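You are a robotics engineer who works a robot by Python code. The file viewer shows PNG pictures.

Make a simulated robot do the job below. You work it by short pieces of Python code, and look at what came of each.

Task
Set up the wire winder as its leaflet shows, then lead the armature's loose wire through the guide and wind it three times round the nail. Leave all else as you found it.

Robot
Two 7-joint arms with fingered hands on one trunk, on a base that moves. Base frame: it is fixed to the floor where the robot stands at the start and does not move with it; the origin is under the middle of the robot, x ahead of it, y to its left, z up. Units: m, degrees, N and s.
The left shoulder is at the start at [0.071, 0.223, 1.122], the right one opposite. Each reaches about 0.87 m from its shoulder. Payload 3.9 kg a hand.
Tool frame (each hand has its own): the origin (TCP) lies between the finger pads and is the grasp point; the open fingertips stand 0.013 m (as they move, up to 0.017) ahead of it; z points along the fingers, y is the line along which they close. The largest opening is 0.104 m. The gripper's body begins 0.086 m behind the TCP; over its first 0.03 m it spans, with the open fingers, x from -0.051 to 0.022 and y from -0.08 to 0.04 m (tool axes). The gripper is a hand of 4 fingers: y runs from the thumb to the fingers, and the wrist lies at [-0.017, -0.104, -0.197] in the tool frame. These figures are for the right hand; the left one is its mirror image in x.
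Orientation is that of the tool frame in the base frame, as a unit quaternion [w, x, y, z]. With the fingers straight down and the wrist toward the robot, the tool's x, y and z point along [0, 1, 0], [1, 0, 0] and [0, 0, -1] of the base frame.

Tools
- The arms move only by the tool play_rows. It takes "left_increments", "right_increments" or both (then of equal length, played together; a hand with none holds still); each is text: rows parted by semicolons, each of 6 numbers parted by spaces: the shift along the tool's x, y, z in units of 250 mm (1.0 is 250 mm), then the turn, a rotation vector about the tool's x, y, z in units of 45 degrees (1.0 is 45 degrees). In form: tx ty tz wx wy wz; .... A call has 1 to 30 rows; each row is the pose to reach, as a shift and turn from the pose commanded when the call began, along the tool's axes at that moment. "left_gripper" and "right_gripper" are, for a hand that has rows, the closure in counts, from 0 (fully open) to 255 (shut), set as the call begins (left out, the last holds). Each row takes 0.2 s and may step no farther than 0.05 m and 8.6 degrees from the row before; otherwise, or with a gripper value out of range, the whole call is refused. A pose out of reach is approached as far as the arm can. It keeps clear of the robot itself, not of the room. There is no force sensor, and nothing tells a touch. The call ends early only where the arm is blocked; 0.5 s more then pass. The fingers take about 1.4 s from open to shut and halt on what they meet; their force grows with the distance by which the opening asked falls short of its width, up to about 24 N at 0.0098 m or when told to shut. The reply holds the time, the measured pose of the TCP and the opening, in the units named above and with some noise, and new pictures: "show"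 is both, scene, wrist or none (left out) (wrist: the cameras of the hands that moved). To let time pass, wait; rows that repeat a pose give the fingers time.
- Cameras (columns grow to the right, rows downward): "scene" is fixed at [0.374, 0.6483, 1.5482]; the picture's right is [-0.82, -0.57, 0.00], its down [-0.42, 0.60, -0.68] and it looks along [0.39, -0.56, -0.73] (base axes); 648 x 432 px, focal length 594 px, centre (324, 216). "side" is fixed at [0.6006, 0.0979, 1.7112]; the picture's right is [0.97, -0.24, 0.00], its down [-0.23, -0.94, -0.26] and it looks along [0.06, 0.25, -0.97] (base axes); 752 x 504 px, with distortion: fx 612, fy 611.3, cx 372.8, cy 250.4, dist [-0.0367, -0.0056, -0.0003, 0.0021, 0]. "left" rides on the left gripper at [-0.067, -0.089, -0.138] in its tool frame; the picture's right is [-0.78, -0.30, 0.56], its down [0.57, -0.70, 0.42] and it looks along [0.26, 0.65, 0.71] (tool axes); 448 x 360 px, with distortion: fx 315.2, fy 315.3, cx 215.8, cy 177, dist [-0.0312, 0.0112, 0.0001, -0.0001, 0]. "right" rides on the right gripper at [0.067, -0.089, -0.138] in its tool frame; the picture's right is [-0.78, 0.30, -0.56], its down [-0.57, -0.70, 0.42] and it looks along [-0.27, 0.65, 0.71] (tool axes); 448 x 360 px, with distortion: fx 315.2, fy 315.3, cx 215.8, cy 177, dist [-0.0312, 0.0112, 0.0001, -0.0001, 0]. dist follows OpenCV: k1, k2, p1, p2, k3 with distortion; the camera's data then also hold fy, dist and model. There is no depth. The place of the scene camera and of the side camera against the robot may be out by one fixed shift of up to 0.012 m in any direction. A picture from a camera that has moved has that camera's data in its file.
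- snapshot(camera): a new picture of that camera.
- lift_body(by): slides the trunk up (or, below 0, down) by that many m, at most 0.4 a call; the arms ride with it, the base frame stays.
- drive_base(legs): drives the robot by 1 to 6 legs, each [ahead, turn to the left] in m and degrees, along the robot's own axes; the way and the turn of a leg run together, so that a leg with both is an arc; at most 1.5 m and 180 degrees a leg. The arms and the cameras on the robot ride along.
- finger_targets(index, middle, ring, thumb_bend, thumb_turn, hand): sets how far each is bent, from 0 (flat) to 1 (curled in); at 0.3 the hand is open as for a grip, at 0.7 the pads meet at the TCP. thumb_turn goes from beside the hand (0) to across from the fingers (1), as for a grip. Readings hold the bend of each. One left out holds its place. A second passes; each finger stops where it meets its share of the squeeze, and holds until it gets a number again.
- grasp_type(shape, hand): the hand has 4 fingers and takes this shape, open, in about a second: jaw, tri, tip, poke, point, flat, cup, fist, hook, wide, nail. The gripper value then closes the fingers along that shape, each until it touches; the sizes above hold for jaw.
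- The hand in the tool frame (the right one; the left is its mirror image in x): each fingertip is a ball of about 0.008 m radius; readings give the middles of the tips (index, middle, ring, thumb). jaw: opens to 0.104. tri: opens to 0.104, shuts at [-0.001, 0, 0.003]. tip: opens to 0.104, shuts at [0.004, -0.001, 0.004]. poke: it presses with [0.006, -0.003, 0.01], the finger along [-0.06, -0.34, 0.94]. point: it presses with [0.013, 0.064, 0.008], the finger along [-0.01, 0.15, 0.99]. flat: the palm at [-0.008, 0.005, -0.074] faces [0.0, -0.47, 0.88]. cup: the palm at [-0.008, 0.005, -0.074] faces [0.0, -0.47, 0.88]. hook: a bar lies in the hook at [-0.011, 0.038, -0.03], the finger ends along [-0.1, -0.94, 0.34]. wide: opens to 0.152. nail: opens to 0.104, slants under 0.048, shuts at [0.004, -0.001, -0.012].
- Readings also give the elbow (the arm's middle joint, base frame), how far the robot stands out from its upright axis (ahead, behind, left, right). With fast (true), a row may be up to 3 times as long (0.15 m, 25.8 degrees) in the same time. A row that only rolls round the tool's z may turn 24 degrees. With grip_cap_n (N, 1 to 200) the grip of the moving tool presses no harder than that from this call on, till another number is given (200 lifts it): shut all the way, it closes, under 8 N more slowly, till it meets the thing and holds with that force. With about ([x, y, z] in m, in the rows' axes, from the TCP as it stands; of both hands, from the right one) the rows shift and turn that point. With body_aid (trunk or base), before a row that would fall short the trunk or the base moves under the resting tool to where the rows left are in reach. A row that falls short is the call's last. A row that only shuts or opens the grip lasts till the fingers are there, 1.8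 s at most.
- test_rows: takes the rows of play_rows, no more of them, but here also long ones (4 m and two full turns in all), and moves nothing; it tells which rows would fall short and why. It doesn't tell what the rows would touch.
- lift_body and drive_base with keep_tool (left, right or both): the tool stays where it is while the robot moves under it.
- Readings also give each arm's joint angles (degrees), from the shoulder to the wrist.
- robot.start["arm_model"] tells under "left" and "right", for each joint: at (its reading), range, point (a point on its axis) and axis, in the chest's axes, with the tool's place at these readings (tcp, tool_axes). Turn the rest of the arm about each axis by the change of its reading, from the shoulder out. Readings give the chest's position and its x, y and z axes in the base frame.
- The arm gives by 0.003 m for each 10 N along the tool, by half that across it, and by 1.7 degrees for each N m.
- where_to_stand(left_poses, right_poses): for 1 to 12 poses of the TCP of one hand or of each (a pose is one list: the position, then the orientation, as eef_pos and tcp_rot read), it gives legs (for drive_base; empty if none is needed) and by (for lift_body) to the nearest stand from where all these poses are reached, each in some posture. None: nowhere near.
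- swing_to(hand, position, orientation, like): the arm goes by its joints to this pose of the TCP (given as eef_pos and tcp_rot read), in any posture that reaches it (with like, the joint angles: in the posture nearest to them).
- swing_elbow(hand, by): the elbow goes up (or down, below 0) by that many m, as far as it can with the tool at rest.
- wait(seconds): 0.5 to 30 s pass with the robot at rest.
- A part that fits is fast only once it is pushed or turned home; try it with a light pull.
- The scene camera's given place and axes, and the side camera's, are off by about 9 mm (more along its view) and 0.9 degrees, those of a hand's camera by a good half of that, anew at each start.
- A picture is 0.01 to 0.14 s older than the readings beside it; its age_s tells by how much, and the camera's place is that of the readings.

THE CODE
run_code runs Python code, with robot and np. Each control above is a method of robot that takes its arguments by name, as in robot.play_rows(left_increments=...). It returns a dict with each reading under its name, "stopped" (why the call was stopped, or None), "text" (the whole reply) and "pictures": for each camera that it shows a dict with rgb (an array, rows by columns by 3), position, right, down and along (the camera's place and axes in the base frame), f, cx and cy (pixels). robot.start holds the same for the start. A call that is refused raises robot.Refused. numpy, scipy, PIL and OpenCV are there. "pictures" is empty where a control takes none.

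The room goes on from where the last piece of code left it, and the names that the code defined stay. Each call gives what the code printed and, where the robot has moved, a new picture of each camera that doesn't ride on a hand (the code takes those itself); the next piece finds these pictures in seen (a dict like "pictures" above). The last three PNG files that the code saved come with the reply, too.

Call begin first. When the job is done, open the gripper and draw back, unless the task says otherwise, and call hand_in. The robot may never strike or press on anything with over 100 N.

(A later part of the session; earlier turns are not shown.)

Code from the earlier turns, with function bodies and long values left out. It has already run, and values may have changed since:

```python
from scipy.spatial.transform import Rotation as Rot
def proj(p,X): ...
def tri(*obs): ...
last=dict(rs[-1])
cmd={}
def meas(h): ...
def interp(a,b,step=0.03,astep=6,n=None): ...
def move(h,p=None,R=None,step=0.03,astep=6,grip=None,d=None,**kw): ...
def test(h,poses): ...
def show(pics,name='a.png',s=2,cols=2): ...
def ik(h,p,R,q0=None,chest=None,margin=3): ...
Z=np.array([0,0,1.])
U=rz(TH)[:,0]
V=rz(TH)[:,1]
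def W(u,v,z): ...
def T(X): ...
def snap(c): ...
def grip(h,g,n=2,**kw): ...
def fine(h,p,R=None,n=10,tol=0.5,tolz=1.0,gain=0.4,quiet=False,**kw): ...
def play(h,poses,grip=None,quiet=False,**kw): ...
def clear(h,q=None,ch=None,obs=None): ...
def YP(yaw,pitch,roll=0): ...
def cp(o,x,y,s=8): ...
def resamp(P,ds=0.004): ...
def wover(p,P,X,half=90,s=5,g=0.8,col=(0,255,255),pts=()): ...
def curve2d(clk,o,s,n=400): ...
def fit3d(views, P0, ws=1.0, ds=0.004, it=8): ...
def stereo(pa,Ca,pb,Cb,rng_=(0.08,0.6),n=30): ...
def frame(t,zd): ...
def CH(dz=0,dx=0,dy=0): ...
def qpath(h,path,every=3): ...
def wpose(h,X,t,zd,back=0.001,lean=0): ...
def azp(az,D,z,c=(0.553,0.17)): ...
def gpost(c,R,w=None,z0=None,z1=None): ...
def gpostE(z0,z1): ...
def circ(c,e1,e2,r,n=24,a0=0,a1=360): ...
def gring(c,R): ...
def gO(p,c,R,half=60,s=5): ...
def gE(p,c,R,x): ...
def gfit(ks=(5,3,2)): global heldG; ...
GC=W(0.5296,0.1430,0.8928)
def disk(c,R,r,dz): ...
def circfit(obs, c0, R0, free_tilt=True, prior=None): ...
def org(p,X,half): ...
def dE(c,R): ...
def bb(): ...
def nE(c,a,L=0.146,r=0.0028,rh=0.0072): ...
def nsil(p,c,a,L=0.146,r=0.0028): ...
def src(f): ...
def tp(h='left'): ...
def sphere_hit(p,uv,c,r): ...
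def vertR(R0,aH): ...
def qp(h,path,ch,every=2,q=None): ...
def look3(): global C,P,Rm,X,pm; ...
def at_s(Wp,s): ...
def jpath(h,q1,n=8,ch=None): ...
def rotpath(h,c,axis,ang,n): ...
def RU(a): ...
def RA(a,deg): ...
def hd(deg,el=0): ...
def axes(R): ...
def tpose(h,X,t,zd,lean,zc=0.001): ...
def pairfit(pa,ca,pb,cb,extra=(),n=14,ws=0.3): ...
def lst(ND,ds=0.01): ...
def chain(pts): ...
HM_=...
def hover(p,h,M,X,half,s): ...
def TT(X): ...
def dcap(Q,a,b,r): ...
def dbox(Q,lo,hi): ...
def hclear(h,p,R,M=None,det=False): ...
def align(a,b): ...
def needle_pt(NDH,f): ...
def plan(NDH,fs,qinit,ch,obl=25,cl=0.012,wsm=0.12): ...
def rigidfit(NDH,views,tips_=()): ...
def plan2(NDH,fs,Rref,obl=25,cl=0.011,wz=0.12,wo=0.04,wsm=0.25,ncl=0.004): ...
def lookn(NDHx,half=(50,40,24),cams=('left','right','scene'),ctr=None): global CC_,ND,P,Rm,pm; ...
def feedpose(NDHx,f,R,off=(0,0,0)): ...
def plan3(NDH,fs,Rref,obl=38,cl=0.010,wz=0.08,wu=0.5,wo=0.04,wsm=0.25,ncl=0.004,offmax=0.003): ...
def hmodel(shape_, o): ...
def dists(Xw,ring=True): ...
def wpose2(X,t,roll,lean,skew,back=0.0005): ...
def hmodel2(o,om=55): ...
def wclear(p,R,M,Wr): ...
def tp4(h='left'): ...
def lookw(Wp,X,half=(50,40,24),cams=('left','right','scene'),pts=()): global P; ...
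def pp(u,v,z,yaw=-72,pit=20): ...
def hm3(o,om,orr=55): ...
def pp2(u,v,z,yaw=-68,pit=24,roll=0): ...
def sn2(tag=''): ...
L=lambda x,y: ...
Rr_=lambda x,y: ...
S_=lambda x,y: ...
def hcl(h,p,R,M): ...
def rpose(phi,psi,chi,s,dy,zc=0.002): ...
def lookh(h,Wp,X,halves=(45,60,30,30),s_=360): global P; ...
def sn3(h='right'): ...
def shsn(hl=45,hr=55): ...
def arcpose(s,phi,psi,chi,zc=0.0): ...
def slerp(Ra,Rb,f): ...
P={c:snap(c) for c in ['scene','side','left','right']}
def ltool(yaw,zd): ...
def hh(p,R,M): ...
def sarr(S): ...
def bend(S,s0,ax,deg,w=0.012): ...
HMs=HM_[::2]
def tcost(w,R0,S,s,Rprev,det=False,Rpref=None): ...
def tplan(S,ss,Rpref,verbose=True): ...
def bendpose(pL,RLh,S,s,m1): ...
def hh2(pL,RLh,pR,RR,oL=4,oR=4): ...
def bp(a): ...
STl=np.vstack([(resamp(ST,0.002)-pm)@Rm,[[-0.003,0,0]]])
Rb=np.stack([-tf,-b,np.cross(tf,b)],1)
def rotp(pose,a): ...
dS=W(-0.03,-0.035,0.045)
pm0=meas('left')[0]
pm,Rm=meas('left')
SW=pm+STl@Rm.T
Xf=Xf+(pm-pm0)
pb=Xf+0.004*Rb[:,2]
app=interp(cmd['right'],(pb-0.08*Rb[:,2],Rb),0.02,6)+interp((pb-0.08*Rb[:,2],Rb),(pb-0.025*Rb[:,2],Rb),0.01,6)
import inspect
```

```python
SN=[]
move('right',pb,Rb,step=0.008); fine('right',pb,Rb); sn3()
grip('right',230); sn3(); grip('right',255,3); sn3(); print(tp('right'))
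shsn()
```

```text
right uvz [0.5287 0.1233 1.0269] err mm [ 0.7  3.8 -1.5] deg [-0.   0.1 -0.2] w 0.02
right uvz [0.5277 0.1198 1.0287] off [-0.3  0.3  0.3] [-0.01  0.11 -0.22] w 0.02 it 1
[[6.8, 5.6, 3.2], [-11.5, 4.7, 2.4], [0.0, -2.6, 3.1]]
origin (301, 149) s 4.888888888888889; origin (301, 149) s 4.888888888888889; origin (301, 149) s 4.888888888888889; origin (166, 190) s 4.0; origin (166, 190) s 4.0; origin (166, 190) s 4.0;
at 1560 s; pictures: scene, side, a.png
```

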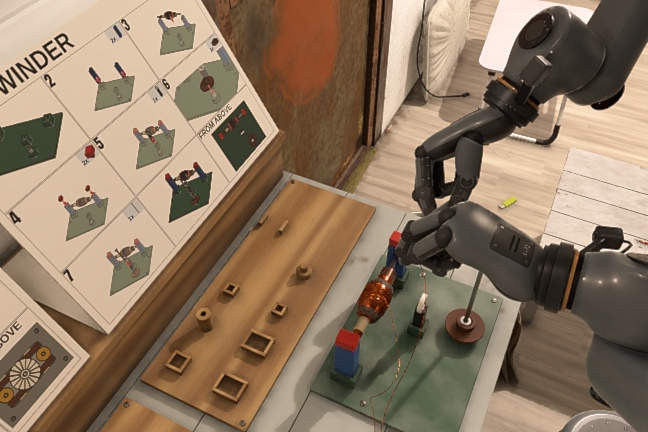

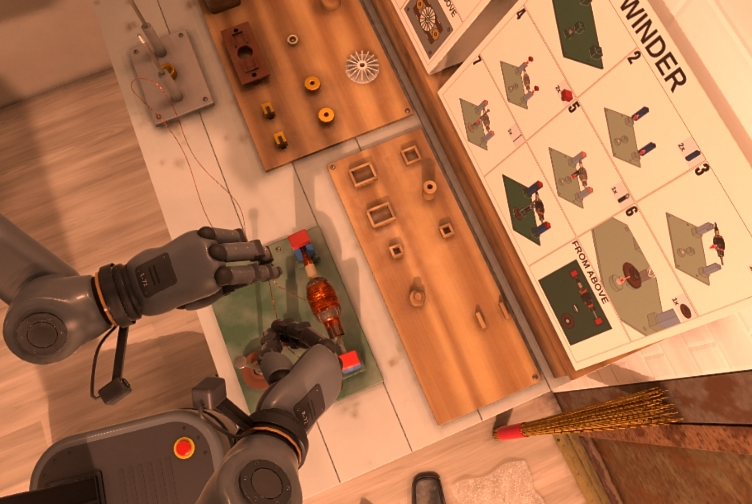

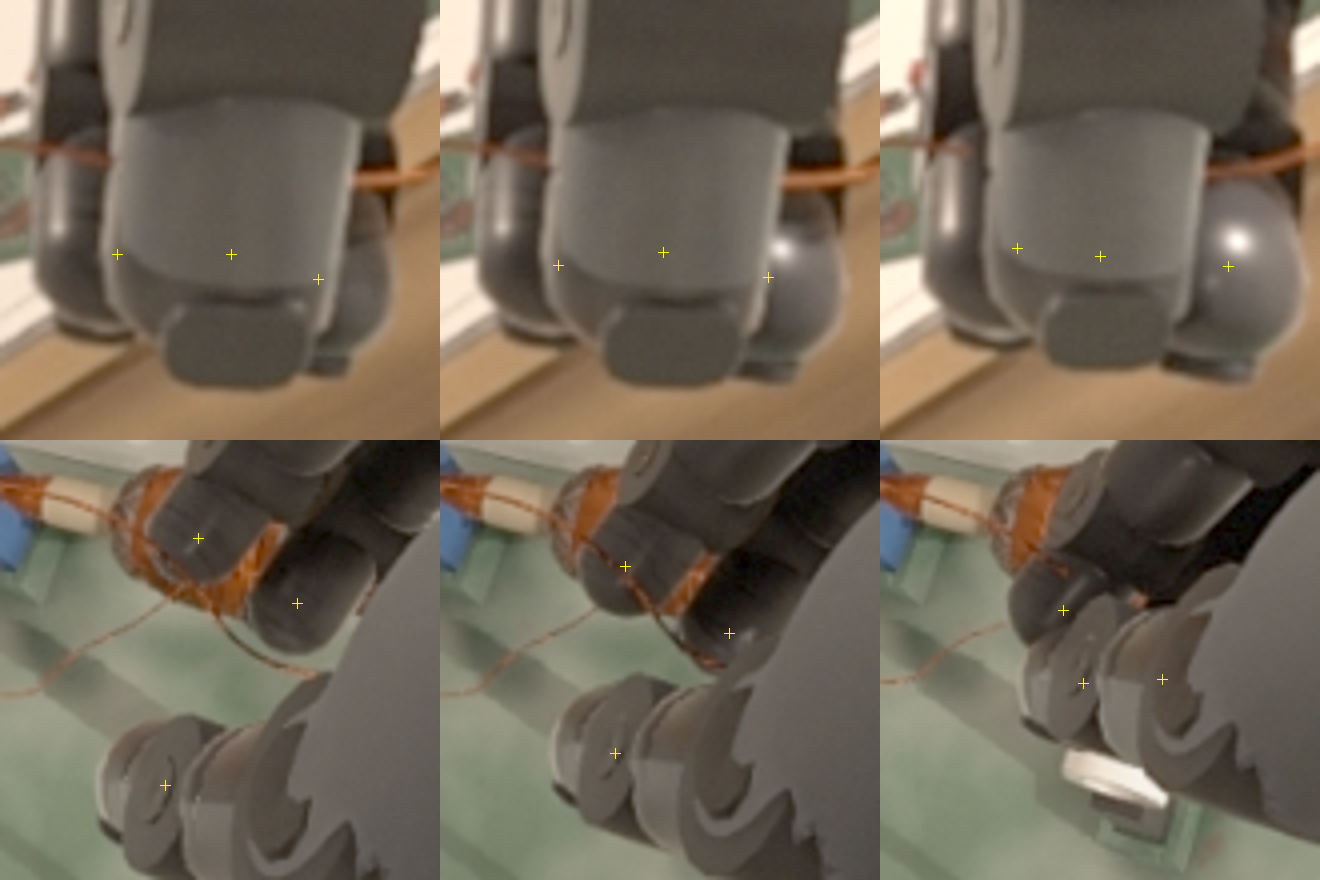

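```python
R0c=cmd['right']; L0c=cmd['left']; SN=[]
r=play('right',[rotp(R0c,a) for a in np.linspace(0,32,8)[1:]]); sn3()
r=play('right',[rotp(R0c,a) for a in np.linspace(32,64,8)[1:]]); sn3()
print(hh2(*meas('left'),*meas('right')), hh2(*rotp(L0c,-25),*meas('right')))
r=play('left',[rotp(L0c,a) for a in np.linspace(0,-25,7)[1:]]); sn3()
print(tp('right'),tp('left'))
shsn(70,80)
```

```text
right uvz [0.5275 0.1201 1.029 ] err mm [-0.   1.8 -0.3] deg [ 0.  -0.   0.2] w 0.0002
right uvz [0.529  0.1215 1.0291] err mm [ 1.5  2.8 -0.5] deg [-0.2  0.3  0.2] w 0.0002
41 39
left uvz [0.5168 0.1867 1.054 ] err mm [-0.3 -1.9  0.2] deg [-0.1 -0.3 -0.2] w 0.0
[[6.8, 5.6, 3.2], [-11.2, 3.6, 2.6], [0.0, -2.6, 3.1]] [[-6.9, 5.8, 5.5], [11.3, -2.0, 3.4], [0.0, -1.9, 2.6]]
origin (275, 124) s 3.142857142857143; origin (271, 125) s 3.142857142857143; origin (268, 127) s 3.142857142857143; origin (142, 165) s 2.75; origin (137, 161) s 2.75; origin (140, 161) s 2.75;
at 1566 s; pictures: scene, side, a.png
```

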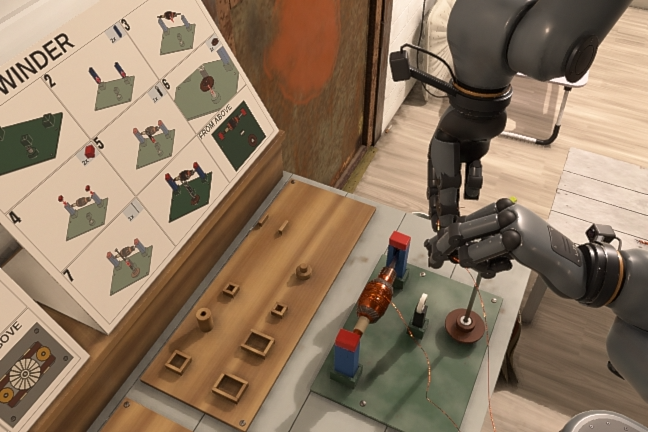

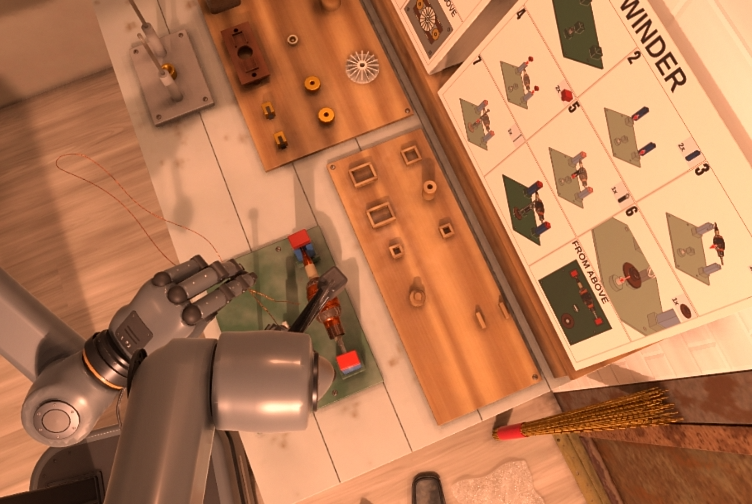

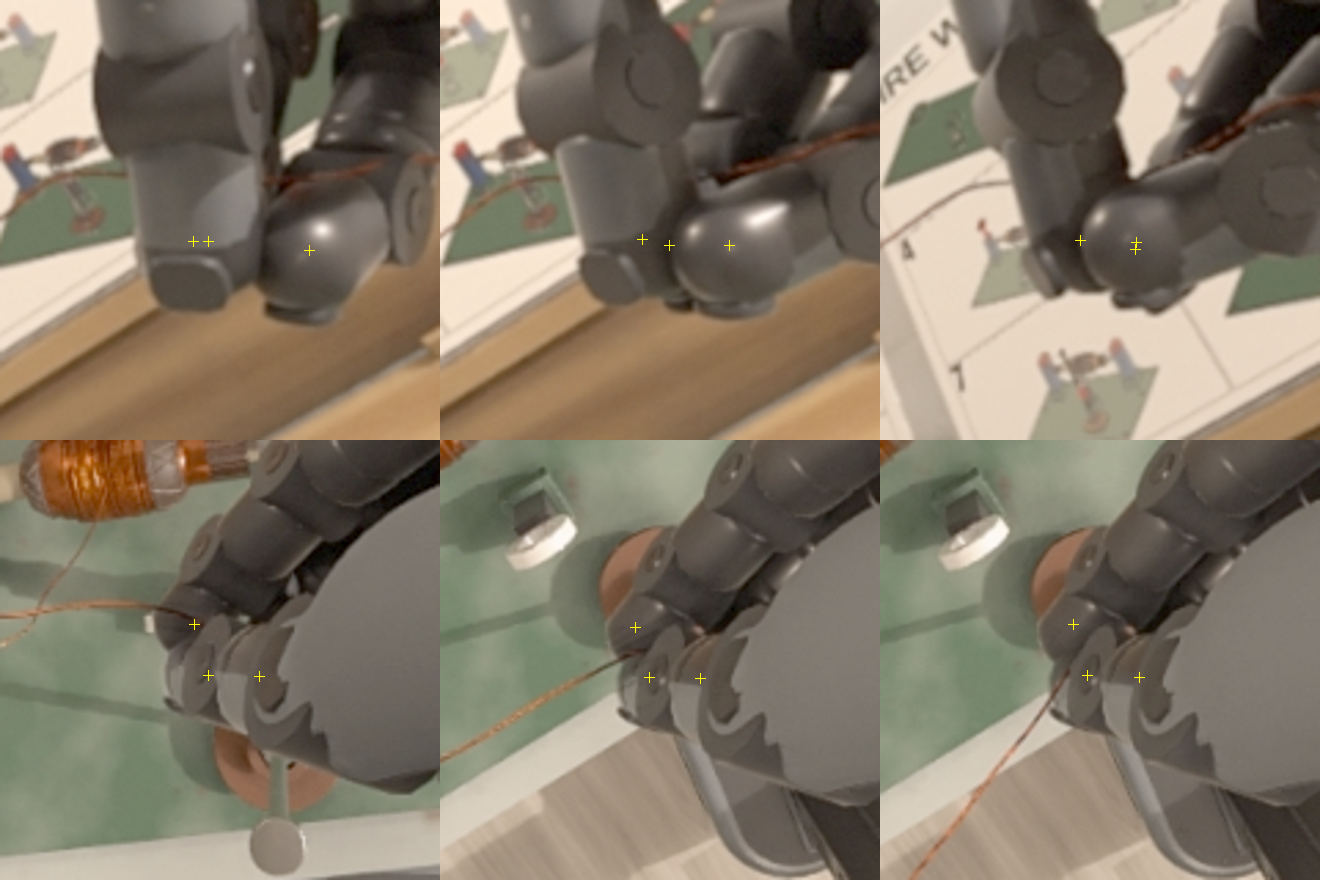

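```python
SN=[]
r=play('right',[rotp(R0c,a) for a in np.linspace(64,32,7)[1:]]); sn3()
grip('right',230); grip('right',200); sn3()
move('right',cmd['right'][0]-0.035*cmd['right'][1][:,2],step=0.008); sn3()
shsn(70,80)
```

```text
right uvz [0.529  0.1212 1.029 ] err mm [ 1.6  2.9 -0.3] deg [-0.3  0.1  0.1] w 0.0002
right uvz [0.5374 0.0984 1.0529] err mm [ 0.9  3.3 -1.1] deg [-0.3  0.1 -0. ] w 0.0215
origin (270, 126) s 3.142857142857143; origin (270, 126) s 3.142857142857143; origin (279, 52) s 3.142857142857143; origin (139, 160) s 2.75; origin (139, 160) s 2.75; origin (137, 159) s 2.75;
at 1571 s; pictures: scene, side, a.png
```

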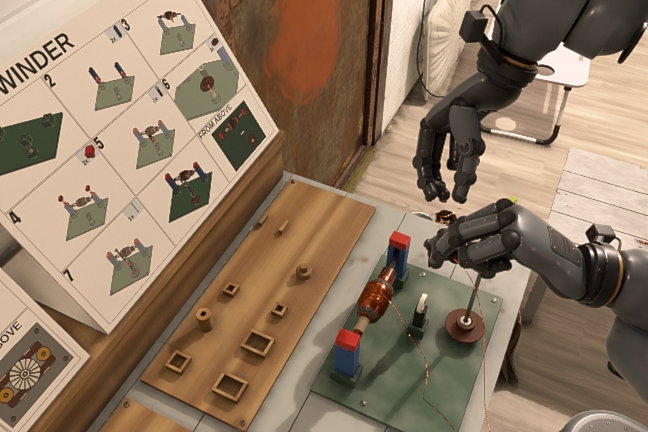

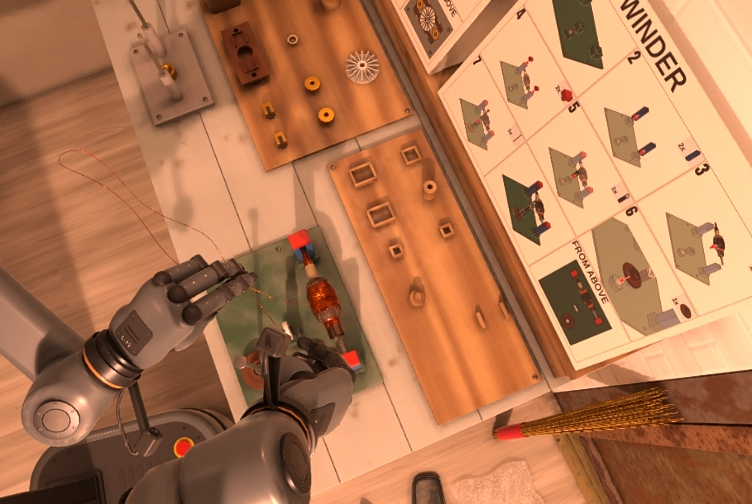

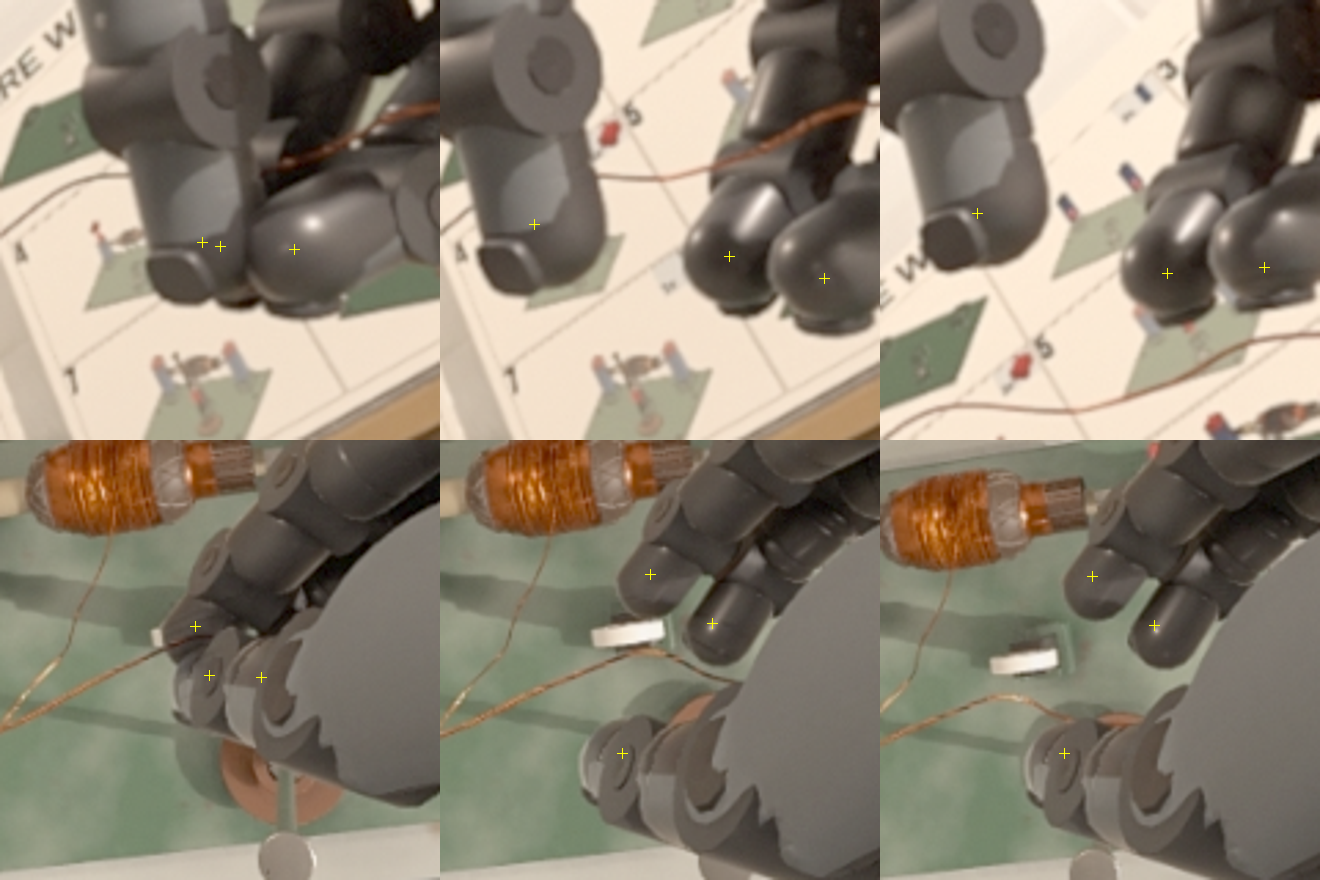

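```python
move('right',cmd['right'][0]-0.03*cmd['right'][1][:,2]-0.02*V,step=0.015)
print(last['right_joint angles'])
move('right',W(0.54,0.01,1.04),YP(55,48),step=0.02)
pL,RLh=meas('left'); SW=pL+STl@RLh.T
Xm=at_s(SW,0.06)[0]
P={c:snap(c) for c in ['scene','side','left','right']}
show([wover(P[c],SW,Xm,half=hh,s=400/hh,g=0.6) for c,hh in zip(['left','right','scene','side'],(125,100,50,66))],'a.png',1,2)
```

```text
right uvz [0.5446 0.0582 1.0759] err mm [0.3 2.8 0.8] deg [-0.3  0.1 -0. ] w 0.0215
[102.2, 27.8, -114.7, 97.1, 88.6, -28.5, 126.4]
right uvz [0.5393 0.0125 1.0402] err mm [-0.7  2.5  0.2] deg [ 0.3  0.2 -0.1] w 0.0215
origin (182, 55) s 3.2; origin (20, 47) s 4.0; origin (394, 167) s 8.0; origin (205, 261) s 6.0606060606060606;
at 1577 s; pictures: scene, side, a.png
```

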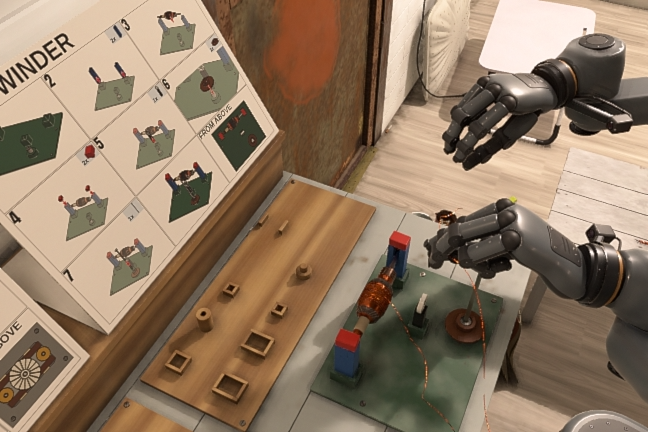

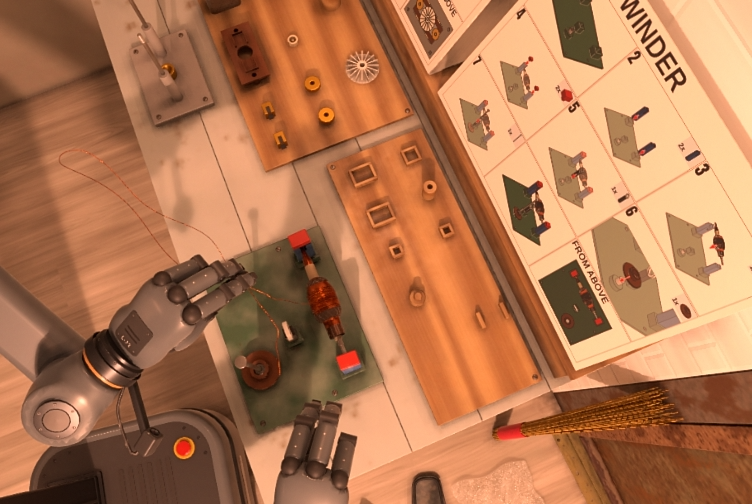

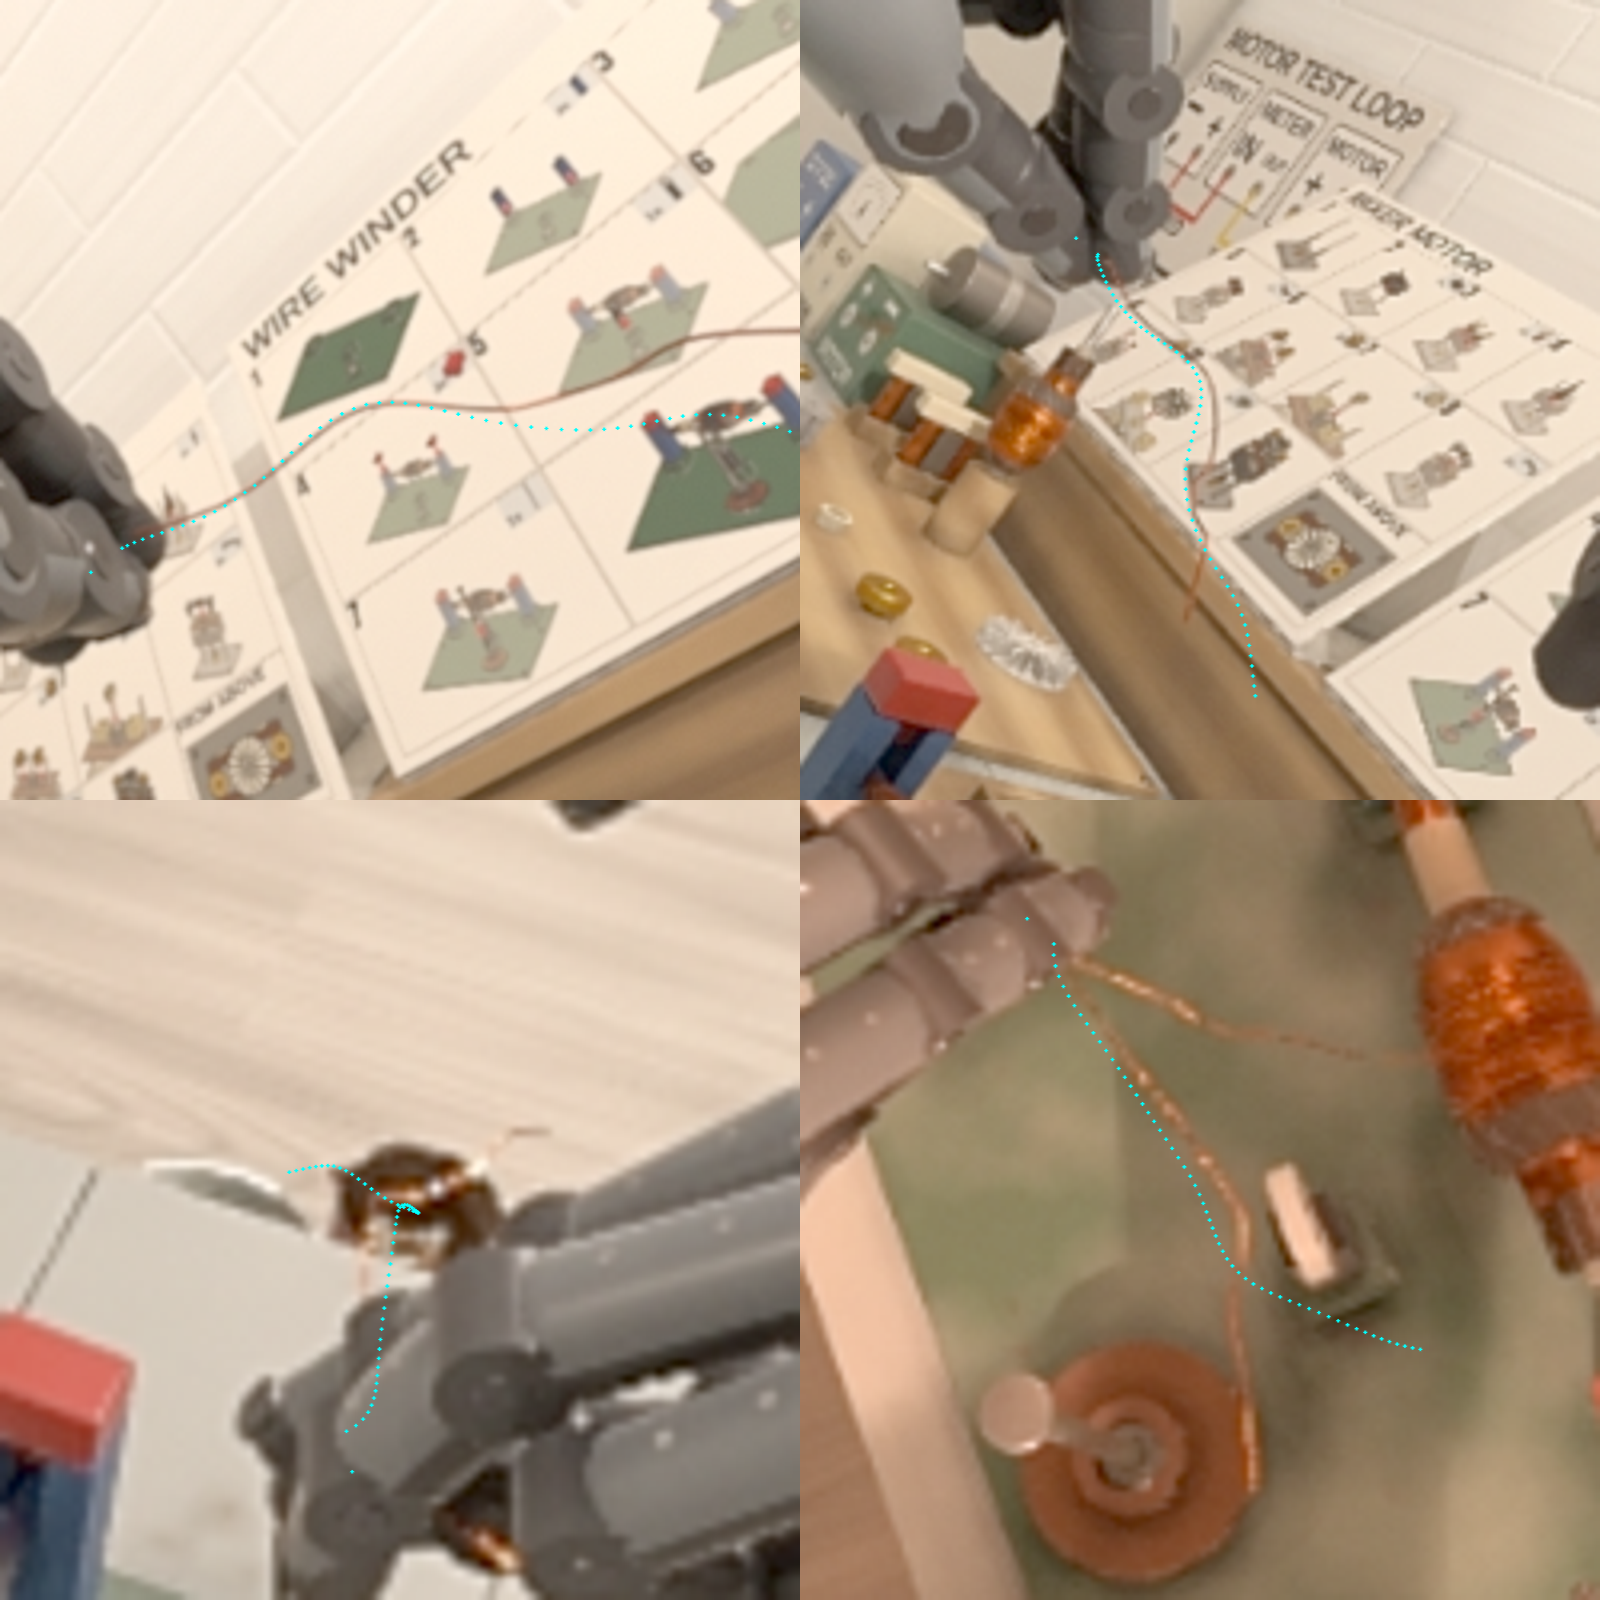

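```python
cl=curve2d([(799,331),(760,331),(720,334),(690,341),(660,355),(630,373),(590,388),(550,401),(510,409),(470,408),(430,405),(390,402),(360,407),(330,421),(300,445),(270,472),(240,494),(200,514),(165,527),(140,535)],(182,55),3.2)
cr=curve2d([(x-800,y) for x,y in [(1186,620),(1192,590),(1200,560),(1200,535),(1196,510),(1200,485),(1212,460),(1216,430),(1213,395),(1203,365),(1185,345),(1160,328),(1135,305),(1115,278),(1105,260)]],(20,47),4.0)
sS=400/66
cs=curve2d([(x-800,y-800) for x,y in [(1254,1490),(1251,1440),(1244,1390),(1236,1340),(1236,1300),(1244,1260),(1243,1220),(1228,1187),(1200,1152),(1170,1112),(1140,1072),(1110,1035),(1085,1000),(1068,970)]],(205,261),sS)
tipX,e=tri((P['right'],cp((20,47),386,620,4)),(P['side'],cp((205,261),454,690,sS)),(P['scene'],cp((394,167),550,332,8))); print(T(tipX),e,proj(P['left'],tipX))
d=sarr(SW); X0=at_s(SW,0.052)[0]
P0=np.vstack([np.linspace(tipX,X0,20),SW[d>0.054]])
F=fit3d([(P['left'],cl),(P['right'],cr),(P['side'],cs)],P0,ws=0.3,ds=0.003,it=12)
SW=resamp(F,0.002); STl=(SW-pL)@RLh
print(sarr(SW)[-1], T(SW[0])); print(np.round(STl[::3]*1000,1))
show([wover(P[c],SW,Xm,half=hh,s=300/hh,g=0.6) for c,hh in zip(['left','right','scene','side'],(150,100,50,75))],'a.png',1,2)
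```

```text
[0.517  0.0795 1.0183] [0.9, 0.8, 0.5] [448.1218 158.5412]
rms px 0.49
0.11902573950964186 [0.517  0.0804 1.0201]
[[-105.   -39.7  -17.3]
 [-100.8  -35.7  -15.7]
 [ -96.6  -31.8  -14.2]
 [ -91.8  -29.1  -12. ]
 [ -86.8  -27.1   -9.4]
 [ -82.1  -24.6   -6.8]
 [ -77.9  -21.7   -3.9]
 [ -74.   -18.1   -1. ]
 [ -70.2  -14.     0.9]
 [ -66.    -9.9    1.1]
 [ -61.4   -6.3    0. ]
 [ -56.2   -3.6   -1. ]
 [ -50.4   -2.5   -1. ]
 [ -44.4   -2.6   -0.6]
 [ -38.5   -3.1   -0.1]
 [ -32.6   -3.3    0.1]
 [ -26.7   -2.8   -0.1]
 [ -20.8   -1.6   -0.3]
 [ -15.1    0.1   -0.2]
 [  -9.6    2.1    0.3]
 [  -4.1    4.5    1. ]]
origin (157, 30) s 2.0; origin (20, 47) s 3.0; origin (394, 167) s 6.0; origin (196, 252) s 4.0;
at 1577 s; pictures: a.png
```

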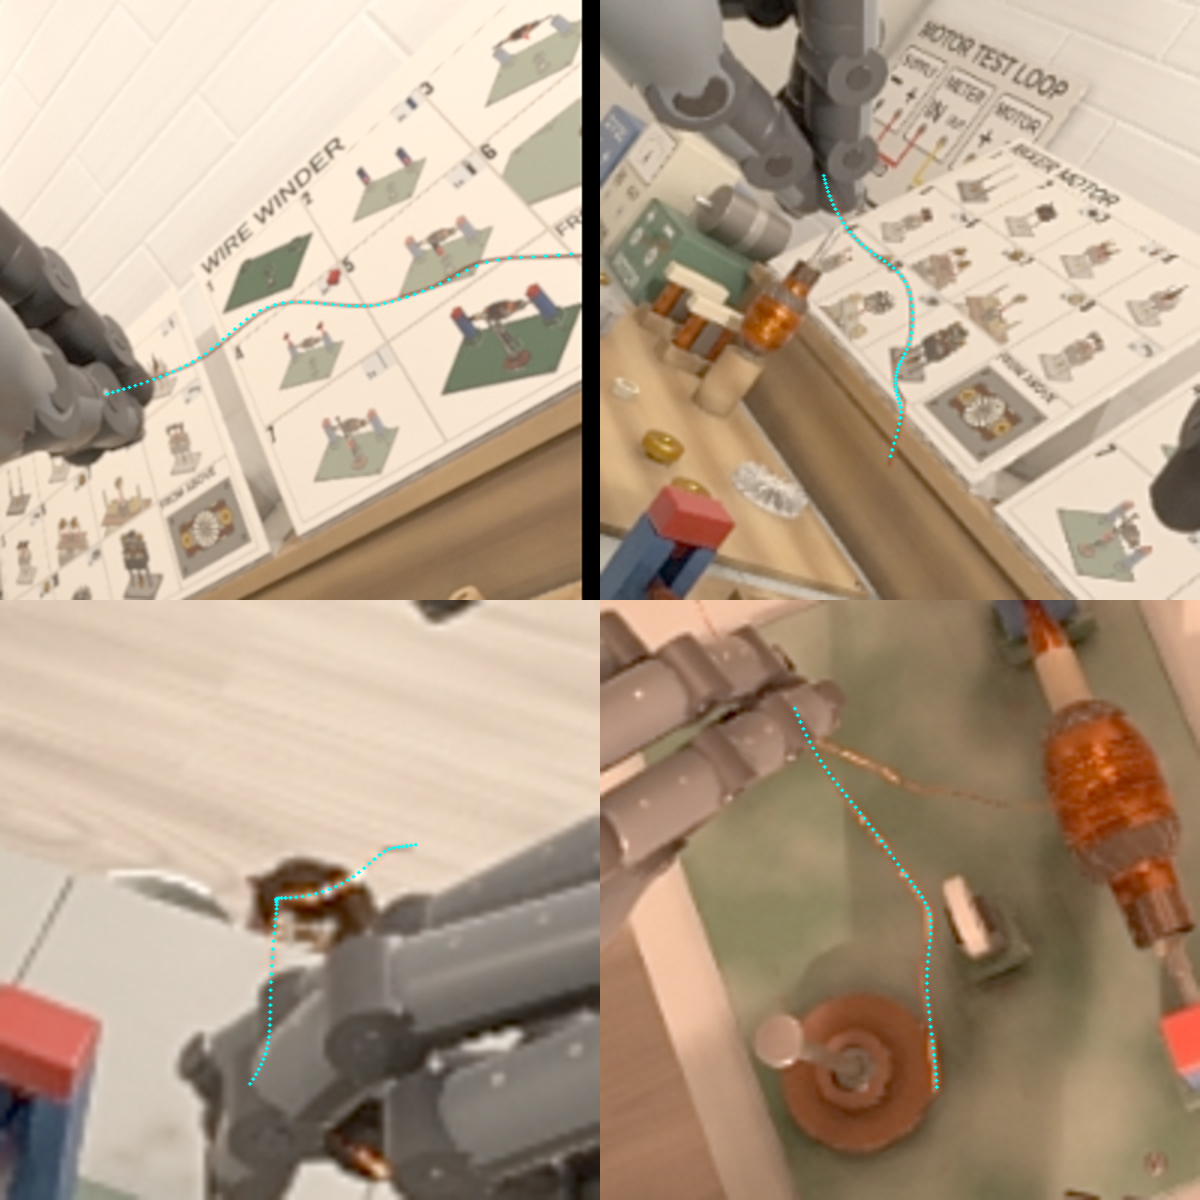

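```python
SW=np.vstack([tipX,SW]); SW=resamp(SW,0.002); STl=(SW-pL)@RLh
print(sarr(STl)[-1])
print(dists(np.array([GC])).keys())
ss=np.array([-8,0,10,20,30,40,50,60,70,80,88,95])/1000
for Rp in [YP(-20,10),YP(-35,20),YP(-45,0)]:
    pl,c=tplan(STl,ss,Rp); print('cost',round(c,1),'tip',T(pl[-1][1]+pl[-1][2]@STl[0]))
```

```text
0.1209997667237009
dict_keys(['arm', 'post', 'nail', 'plate', 'guide'])
-8 [0.6331 0.1988 0.8606] y [ 0.74 -0.64 -0.21] z [-0.19  0.1  -0.98] ang 15 hand 9 wire 5
0 [0.6272 0.1944 0.8608] y [ 0.7  -0.67 -0.25] z [-0.22  0.14 -0.97] ang 17 hand 8 wire 5
10 [0.6301 0.1588 0.8622] y [ 0.41 -0.88 -0.23] z [-0.17  0.18 -0.97] ang 30 hand 8 wire 5
20 [0.6241 0.1338 0.8735] y [ 0.16 -0.95 -0.28] z [-0.04  0.28 -0.96] ang 31 hand 6 wire 4
30 [0.6143 0.1336 0.8726] y [ 0.12 -0.94 -0.32] z [-0.1   0.31 -0.94] ang 39 hand -2 wire 4
40 [0.6075 0.1381 0.8803] y [ 0.15 -0.93 -0.34] z [-0.1   0.33 -0.94] ang 46 hand -7 wire -3
50 [0.5937 0.1152 0.8786] y [-0.26 -0.85 -0.46] z [-0.    0.47 -0.88] ang 61 hand -10 wire 2
60 [0.5893 0.129  0.8783] y [-0.2  -0.82 -0.53] z [-0.08  0.56 -0.83] ang 47 hand -11 wire 4
70 [0.5683 0.1069 0.8828] y [-0.49 -0.39 -0.78] z [ 0.47  0.64 -0.61] ang 53 hand 4 wire 1
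80 [0.5616 0.1132 0.8892] y [-0.46 -0.5  -0.73] z [ 0.47  0.57 -0.68] ang 35 hand 8 wire 6
88 [0.5587 0.1222 0.8964] y [-0.29 -0.68 -0.68] z [ 0.46  0.52 -0.72] ang 30 hand 9 wire 7
95 [0.5545 0.1292 0.8985] y [-0.17 -0.78 -0.61] z [ 0.44  0.49 -0.75] ang 32 hand 8 wire 7
cost 447.6 tip [0.4608 0.1951 0.9085]
-8 [0.6465 0.1602 0.8626] y [ 0.57 -0.81  0.16] z [-0.07 -0.24 -0.97] ang 18 hand 9 wire 5
0 [0.6397 0.1554 0.8623] y [ 0.51 -0.85  0.15] z [-0.09 -0.23 -0.97] ang 21 hand 9 wire 5
10 [0.6329 0.1452 0.8679] y [ 0.36 -0.93  0.05] z [-0.09 -0.09 -0.99] ang 29 hand 8 wire 4
20 [0.6232 0.128  0.8729] y [ 0.12 -0.98 -0.14] z [-0.06  0.14 -0.99] ang 33 hand 6 wire 4
30 [0.614  0.1315 0.8725] y [ 0.11 -0.97 -0.24] z [-0.11  0.22 -0.97] ang 40 hand -2 wire 3
40 [0.6067 0.1362 0.8768] y [ 0.11 -0.94 -0.32] z [-0.13  0.31 -0.94] ang 49 hand -8 wire 0
50 [0.5923 0.1359 0.9259] y [ 0.21 -0.96 -0.19] z [ 0.46  0.26 -0.85] ang 35 hand 8 wire 7
60 [0.5792 0.156  0.9294] y [ 0.46 -0.88 -0.12] z [ 0.48  0.37 -0.8 ] ang 40 hand 8 wire 7
70 [0.57   0.159  0.9246] y [ 0.49 -0.87 -0.09] z [ 0.5   0.36 -0.79] ang 38 hand 8 wire 5
80 [0.5643 0.1524 0.9179] y [ 0.37 -0.93 -0.06] z [ 0.53  0.26 -0.81] ang 39 hand 8 wire 6
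88 [0.5598 0.1495 0.9113] y [ 0.34 -0.94 -0.04] z [ 0.48  0.21 -0.85] ang 35 hand 8 wire 7
95 [0.5547 0.1485 0.9062] y [ 0.33 -0.94 -0.  ] z [ 0.44  0.15 -0.89] ang 31 hand 9 wire 7
cost 167.4 tip [0.4452 0.1543 0.872 ]
-8 [0.6386 0.184  0.8567] y [ 0.68 -0.73 -0.1 ] z [-0.16 -0.02 -0.99] ang 15 hand 9 wire 5
0 [0.6353 0.1725 0.8587] y [ 0.57 -0.81 -0.14] z [-0.17  0.05 -0.98] ang 20 hand 8 wire 5
10 [0.6313 0.1532 0.8639] y [ 0.38 -0.91 -0.15] z [-0.14  0.11 -0.98] ang 30 hand 8 wire 4
20 [0.6241 0.1335 0.8737] y [ 0.16 -0.95 -0.27] z [-0.04  0.27 -0.96] ang 31 hand 6 wire 4
30 [0.6143 0.1337 0.8725] y [ 0.12 -0.94 -0.33] z [-0.1   0.32 -0.94] ang 39 hand -2 wire 4
40 [0.6073 0.1377 0.8796] y [ 0.14 -0.93 -0.34] z [-0.1   0.32 -0.94] ang 47 hand -7 wire -3
50 [0.5937 0.1153 0.8786] y [-0.26 -0.84 -0.47] z [ 0.    0.49 -0.87] ang 61 hand -10 wire 2
60 [0.5894 0.1295 0.8782] y [-0.2  -0.81 -0.55] z [-0.08  0.57 -0.82] ang 47 hand -11 wire 4
70 [0.5682 0.107  0.8822] y [-0.49 -0.38 -0.79] z [ 0.47  0.65 -0.6 ] ang 53 hand 5 wire 1
80 [0.5614 0.1131 0.8883] y [-0.47 -0.48 -0.74] z [ 0.46  0.58 -0.67] ang 36 hand 8 wire 6
88 [0.5579 0.1208 0.8941] y [-0.35 -0.63 -0.7 ] z [ 0.46  0.54 -0.71] ang 32 hand 9 wire 7
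95 [0.5545 0.1286 0.8966] y [-0.2  -0.73 -0.65] z [ 0.42  0.54 -0.73] ang 32 hand 8 wire 7
cost 413.1 tip [0.4621 0.1945 0.9146]
at 1577 s; pictures: none, as the robot has not moved
```

```python
def tterms(R,S,s):
    X,t=at_s(S,max(s,0))
    if s<0: X=X-s*t
    p=GC-R@X; d=sarr(S); Wd=p+S@R.T
    ang=np.degrees(np.arccos(np.clip(-(R@t)@U,-1,1)))
    o=dists(p+HMs[:,:3]@R.T); hc=min((v-HMs[:,3]).min() for v in o.values())*1000
    m=abs(d-s)>0.012; ow=dists(Wd[m]); wc=min(v.min() for v in ow.values())*1000
    return p,ang,hc,wc,ow['nail'].min()*1000
from scipy.optimize import least_squares
def tglob(S,ss,Rinit,Rpref,wp=35,wd=6,angmax=28,verbose=True):
    n=len(ss)
    def res(w):
        Rs=[Rot.from_rotvec(w[3*i:3*i+3]).as_matrix()@Rinit[i] for i in range(n)]; r=[]
        for i,(R,s) in enumerate(zip(Rs,ss)):
            p,ang,hc,wc,nc=tterms(R,S,s)
            r+=[max(ang-angmax,0)/8,max(10-hc,0)/2,max(6-wc,0)/2,max(12-nc,0)/4]
            r+=list(np.degrees(Rot.from_matrix(R@Rpref.T).as_rotvec())/wp)
            if i: r+=list(np.degrees(Rot.from_matrix(R@Rs[i-1].T).as_rotvec())/wd)
        return np.array(r)
    sp=np.zeros((len(res(np.zeros(3*n))),3*n)); k=0
    for i in range(n):
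        sp[k:k+7,3*i:3*i+3]=1; k+=7
        if i: sp[k:k+3,3*i-3:3*i+3]=1; k+=3
    o=least_squares(res,np.zeros(3*n),jac_sparsity=sp,diff_step=None,max_nfev=60)
    out=[]
    for i,s in enumerate(ss):
        R=Rot.from_rotvec(o.x[3*i:3*i+3]).as_matrix()@Rinit[i]; p,ang,hc,wc,nc=tterms(R,S,s); out.append((s,p,R,ang,hc,wc))
        if verbose: print(round(s*1000),T(p),'y',T(R[:,1]).round(2),'z',T(R[:,2]).round(2),'ang',round(ang),'hand',round(hc),'wire',round(wc),'nail',round(nc),'tip',T(p+R@S[0]).round(3))
    return out,2*o.cost
for Ri,Rp in [(YP(-15,20,-30),YP(-15,15)),(YP(-15,20,30),YP(-15,15)),(YP(-30,30,30),YP(-40,30,20))]:
    print('init z',T(Ri[:,2]).round(2),'x',T(Ri[:,0]).round(2))
    pl,c=tglob(STl,ss,[Ri]*len(ss),Rp); print('cost',round(c,1))
```

```text
init z [ 0.16 -0.56 -0.81] x [ 0.39  0.79 -0.47]
-8 [0.5847 0.2311 0.8289] y [0.93 0.19 0.32] z [ 0.37 -0.57 -0.73] ang 40 hand -10 wire 7 nail 71 tip [0.536 0.148 0.891]
0 [0.5857 0.2232 0.8325] y [0.93 0.12 0.35] z [ 0.35 -0.59 -0.73] ang 36 hand -12 wire 8 nail 71 tip [0.53  0.143 0.893]
10 [0.5771 0.2232 0.8418] y [0.91 0.14 0.4 ] z [ 0.41 -0.53 -0.75] ang 40 hand -12 wire 6 nail 69 tip [0.522 0.137 0.895]
20 [0.578  0.2213 0.8626] y [ 0.9  -0.01  0.44] z [ 0.4  -0.41 -0.82] ang 48 hand -11 wire 6 nail 39 tip [0.514 0.132 0.896]
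30 [0.5895 0.2031 0.8711] y [ 0.86 -0.28  0.43] z [ 0.28 -0.45 -0.85] ang 34 hand -10 wire -2 nail 30 tip [0.504 0.133 0.901]
40 [0.5944 0.1817 0.8695] y [ 0.76 -0.51  0.4 ] z [ 0.07 -0.55 -0.83] ang 26 hand -16 wire -4 nail 28 tip [0.494 0.142 0.907]
50 [0.5495 0.2082 0.8721] y [0.9  0.07 0.42] z [ 0.41 -0.4  -0.82] ang 38 hand -4 wire 5 nail 15 tip [0.493 0.115 0.91 ]
60 [0.5431 0.1966 0.8626] y [0.95 0.06 0.3 ] z [ 0.29 -0.53 -0.8 ] ang 55 hand 1 wire 2 nail 10 tip [0.487 0.113 0.919]
70 [0.5561 0.1865 0.8755] y [ 0.86 -0.29  0.42] z [ 0.25 -0.47 -0.85] ang 53 hand -5 wire -2 nail -2 tip [0.47  0.118 0.907]
80 [0.5455 0.1814 0.8789] y [ 0.87 -0.12  0.47] z [ 0.38 -0.44 -0.82] ang 74 hand 5 wire 1 nail 9 tip [0.471 0.1   0.909]
88 [0.5448 0.1742 0.8834] y [ 0.85 -0.16  0.5 ] z [ 0.39 -0.43 -0.81] ang 70 hand 4 wire 1 nail 11 tip [0.466 0.094 0.909]
95 [0.5436 0.1673 0.8854] y [ 0.85 -0.22  0.49] z [ 0.36 -0.46 -0.82] ang 62 hand 5 wire 2 nail 11 tip [0.461 0.092 0.912]
cost 1171.9
init z [ 0.42  0.41 -0.81] x [0.06 0.88 0.47]
-8 [0.6035 0.2219 0.9492] y [ 0.84 -0.42  0.33] z [ 0.49  0.34 -0.81] ang 34 hand 20 wire 5 nail 70 tip [0.536 0.145 0.897]
0 [0.5989 0.2191 0.9439] y [ 0.84 -0.44  0.32] z [ 0.48  0.33 -0.81] ang 33 hand 17 wire 5 nail 70 tip [0.53  0.143 0.893]
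10 [0.5959 0.2139 0.936 ] y [ 0.83 -0.47  0.3 ] z [ 0.46  0.29 -0.84] ang 28 hand 17 wire 6 nail 71 tip [0.521 0.141 0.889]
20 [0.5937 0.2047 0.9311] y [ 0.81 -0.53  0.26] z [ 0.45  0.26 -0.86] ang 36 hand 15 wire 7 nail 40 tip [0.512 0.137 0.887]
30 [0.5871 0.1976 0.93  ] y [ 0.81 -0.54  0.23] z [ 0.43  0.27 -0.86] ang 31 hand 10 wire 7 nail 30 tip [0.504 0.131 0.887]
40 [0.5792 0.1917 0.9303] y [ 0.81 -0.56  0.2 ] z [ 0.42  0.29 -0.86] ang 19 hand 10 wire 8 nail 20 tip [0.494 0.128 0.887]
50 [0.5731 0.1855 0.93  ] y [ 0.78 -0.61  0.15] z [ 0.4   0.31 -0.86] ang 19 hand 11 wire 8 nail 11 tip [0.484 0.128 0.886]
60 [0.5693 0.1794 0.9255] y [ 0.74 -0.67  0.07] z [ 0.39  0.34 -0.86] ang 38 hand 9 wire 6 nail 11 tip [0.474 0.132 0.883]
70 [0.5643 0.174  0.9198] y [ 0.7  -0.71  0.03] z [ 0.39  0.34 -0.85] ang 44 hand 8 wire 5 nail 12 tip [0.465 0.133 0.878]
80 [0.5599 0.1677 0.9127] y [ 0.68 -0.73  0.01] z [ 0.35  0.31 -0.88] ang 51 hand 8 wire 5 nail 8 tip [0.458 0.129 0.878]
88 [0.5503 0.1694 0.9057] y [ 0.84 -0.54  0.01] z [ 0.21  0.29 -0.93] ang 61 hand 9 wire 3 nail 3 tip [0.459 0.104 0.883]
95 [0.5469 0.1643 0.9022] y [ 0.84 -0.54  0.  ] z [ 0.18  0.27 -0.95] ang 54 hand 7 wire 4 nail 5 tip [0.455 0.098 0.883]
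cost 84.2
init z [ 0.62  0.22 -0.75] x [0.22 0.88 0.43]
-8 [0.6136 0.2108 0.9494] y [ 0.72 -0.55  0.42] z [ 0.59  0.18 -0.79] ang 35 hand 30 wire 6 nail 69 tip [0.536 0.144 0.897]
0 [0.6071 0.2103 0.9445] y [ 0.72 -0.54  0.43] z [ 0.59  0.17 -0.79] ang 35 hand 25 wire 5 nail 70 tip [0.53  0.143 0.893]
10 [0.6008 0.2089 0.9361] y [ 0.73 -0.54  0.42] z [ 0.57  0.14 -0.81] ang 27 hand 22 wire 6 nail 71 tip [0.521 0.141 0.888]
20 [0.5942 0.2046 0.9304] y [ 0.73 -0.55  0.41] z [ 0.56  0.11 -0.82] ang 33 hand 15 wire 7 nail 40 tip [0.512 0.137 0.886]
30 [0.5847 0.2016 0.9273] y [ 0.75 -0.52  0.41] z [ 0.53  0.12 -0.84] ang 30 hand 11 wire 7 nail 30 tip [0.504 0.131 0.886]
40 [0.5736 0.2006 0.9244] y [ 0.8  -0.47  0.39] z [ 0.5   0.14 -0.86] ang 22 hand 10 wire 8 nail 20 tip [0.496 0.125 0.887]
50 [0.5623 0.2003 0.9198] y [ 0.85 -0.41  0.34] z [ 0.43  0.15 -0.89] ang 28 hand 12 wire 6 nail 10 tip [0.487 0.119 0.888]
60 [0.5532 0.1987 0.9104] y [ 0.91 -0.34  0.25] z [ 0.32  0.16 -0.94] ang 47 hand 13 wire 4 nail 4 tip [0.481 0.112 0.889]
70 [0.5513 0.1909 0.9041] y [ 0.89 -0.39  0.22] z [ 0.29  0.12 -0.95] ang 59 hand 11 wire 2 nail 2 tip [0.473 0.109 0.888]
80 [0.5509 0.1797 0.904 ] y [ 0.84 -0.49  0.24] z [ 0.33  0.11 -0.94] ang 66 hand 9 wire 2 nail 2 tip [0.465 0.106 0.883]
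88 [0.5561 0.1623 0.9075] y [ 0.58 -0.79  0.21] z [ 0.44  0.08 -0.9 ] ang 47 hand 8 wire 5 nail 8 tip [0.452 0.129 0.872]
95 [0.5525 0.156  0.9051] y [ 0.51 -0.84  0.19] z [ 0.44  0.07 -0.9 ] ang 39 hand 9 wire 7 nail 11 tip [0.446 0.133 0.869]
cost 105.1
at 1577 s; pictures: none, as the robot has not moved
```

```python
Ri=[ltool(y,0.4*U+0.22*V-0.88*Z) for y in np.linspace(-25,-65,len(ss))]
pl,c=tglob(STl,ss,Ri,ltool(-45,0.4*U+0.15*V-0.9*Z),wp=60,wd=7,angmax=22); print('cost',round(c,1))
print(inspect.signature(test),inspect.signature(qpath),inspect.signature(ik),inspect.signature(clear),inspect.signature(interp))
print(last['left_joint angles'])
```

```text
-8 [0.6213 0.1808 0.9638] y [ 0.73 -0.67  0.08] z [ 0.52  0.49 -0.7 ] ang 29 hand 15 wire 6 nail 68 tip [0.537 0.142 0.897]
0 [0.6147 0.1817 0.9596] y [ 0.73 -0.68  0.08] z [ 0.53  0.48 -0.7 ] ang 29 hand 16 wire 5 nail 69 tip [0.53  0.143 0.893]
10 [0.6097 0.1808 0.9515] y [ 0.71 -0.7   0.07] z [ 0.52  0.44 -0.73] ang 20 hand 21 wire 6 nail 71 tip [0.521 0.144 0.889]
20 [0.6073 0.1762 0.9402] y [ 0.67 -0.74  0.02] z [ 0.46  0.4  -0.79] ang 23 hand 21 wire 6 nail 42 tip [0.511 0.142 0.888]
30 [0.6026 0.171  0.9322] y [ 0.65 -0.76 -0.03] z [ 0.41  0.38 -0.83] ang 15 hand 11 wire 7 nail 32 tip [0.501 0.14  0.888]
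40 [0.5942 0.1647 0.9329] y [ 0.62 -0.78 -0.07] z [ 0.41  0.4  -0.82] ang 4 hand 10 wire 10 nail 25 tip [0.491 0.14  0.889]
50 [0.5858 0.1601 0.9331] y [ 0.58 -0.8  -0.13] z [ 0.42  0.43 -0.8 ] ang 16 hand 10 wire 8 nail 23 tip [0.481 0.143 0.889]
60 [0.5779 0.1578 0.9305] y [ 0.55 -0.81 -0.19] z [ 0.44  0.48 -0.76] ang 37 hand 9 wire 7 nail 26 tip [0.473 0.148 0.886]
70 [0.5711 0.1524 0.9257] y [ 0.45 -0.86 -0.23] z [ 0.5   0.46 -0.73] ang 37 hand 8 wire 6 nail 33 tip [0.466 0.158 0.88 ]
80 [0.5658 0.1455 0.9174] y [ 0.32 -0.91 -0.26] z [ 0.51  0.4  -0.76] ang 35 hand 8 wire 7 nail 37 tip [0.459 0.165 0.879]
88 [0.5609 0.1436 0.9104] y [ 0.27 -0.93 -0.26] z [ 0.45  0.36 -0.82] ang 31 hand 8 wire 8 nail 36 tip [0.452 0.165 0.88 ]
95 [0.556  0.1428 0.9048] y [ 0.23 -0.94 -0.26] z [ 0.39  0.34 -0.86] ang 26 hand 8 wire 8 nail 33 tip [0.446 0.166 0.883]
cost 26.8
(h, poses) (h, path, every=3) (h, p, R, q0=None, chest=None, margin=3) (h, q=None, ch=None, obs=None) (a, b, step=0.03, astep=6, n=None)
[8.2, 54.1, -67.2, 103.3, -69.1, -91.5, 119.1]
at 1577 s; pictures: none, as the robot has not moved
```

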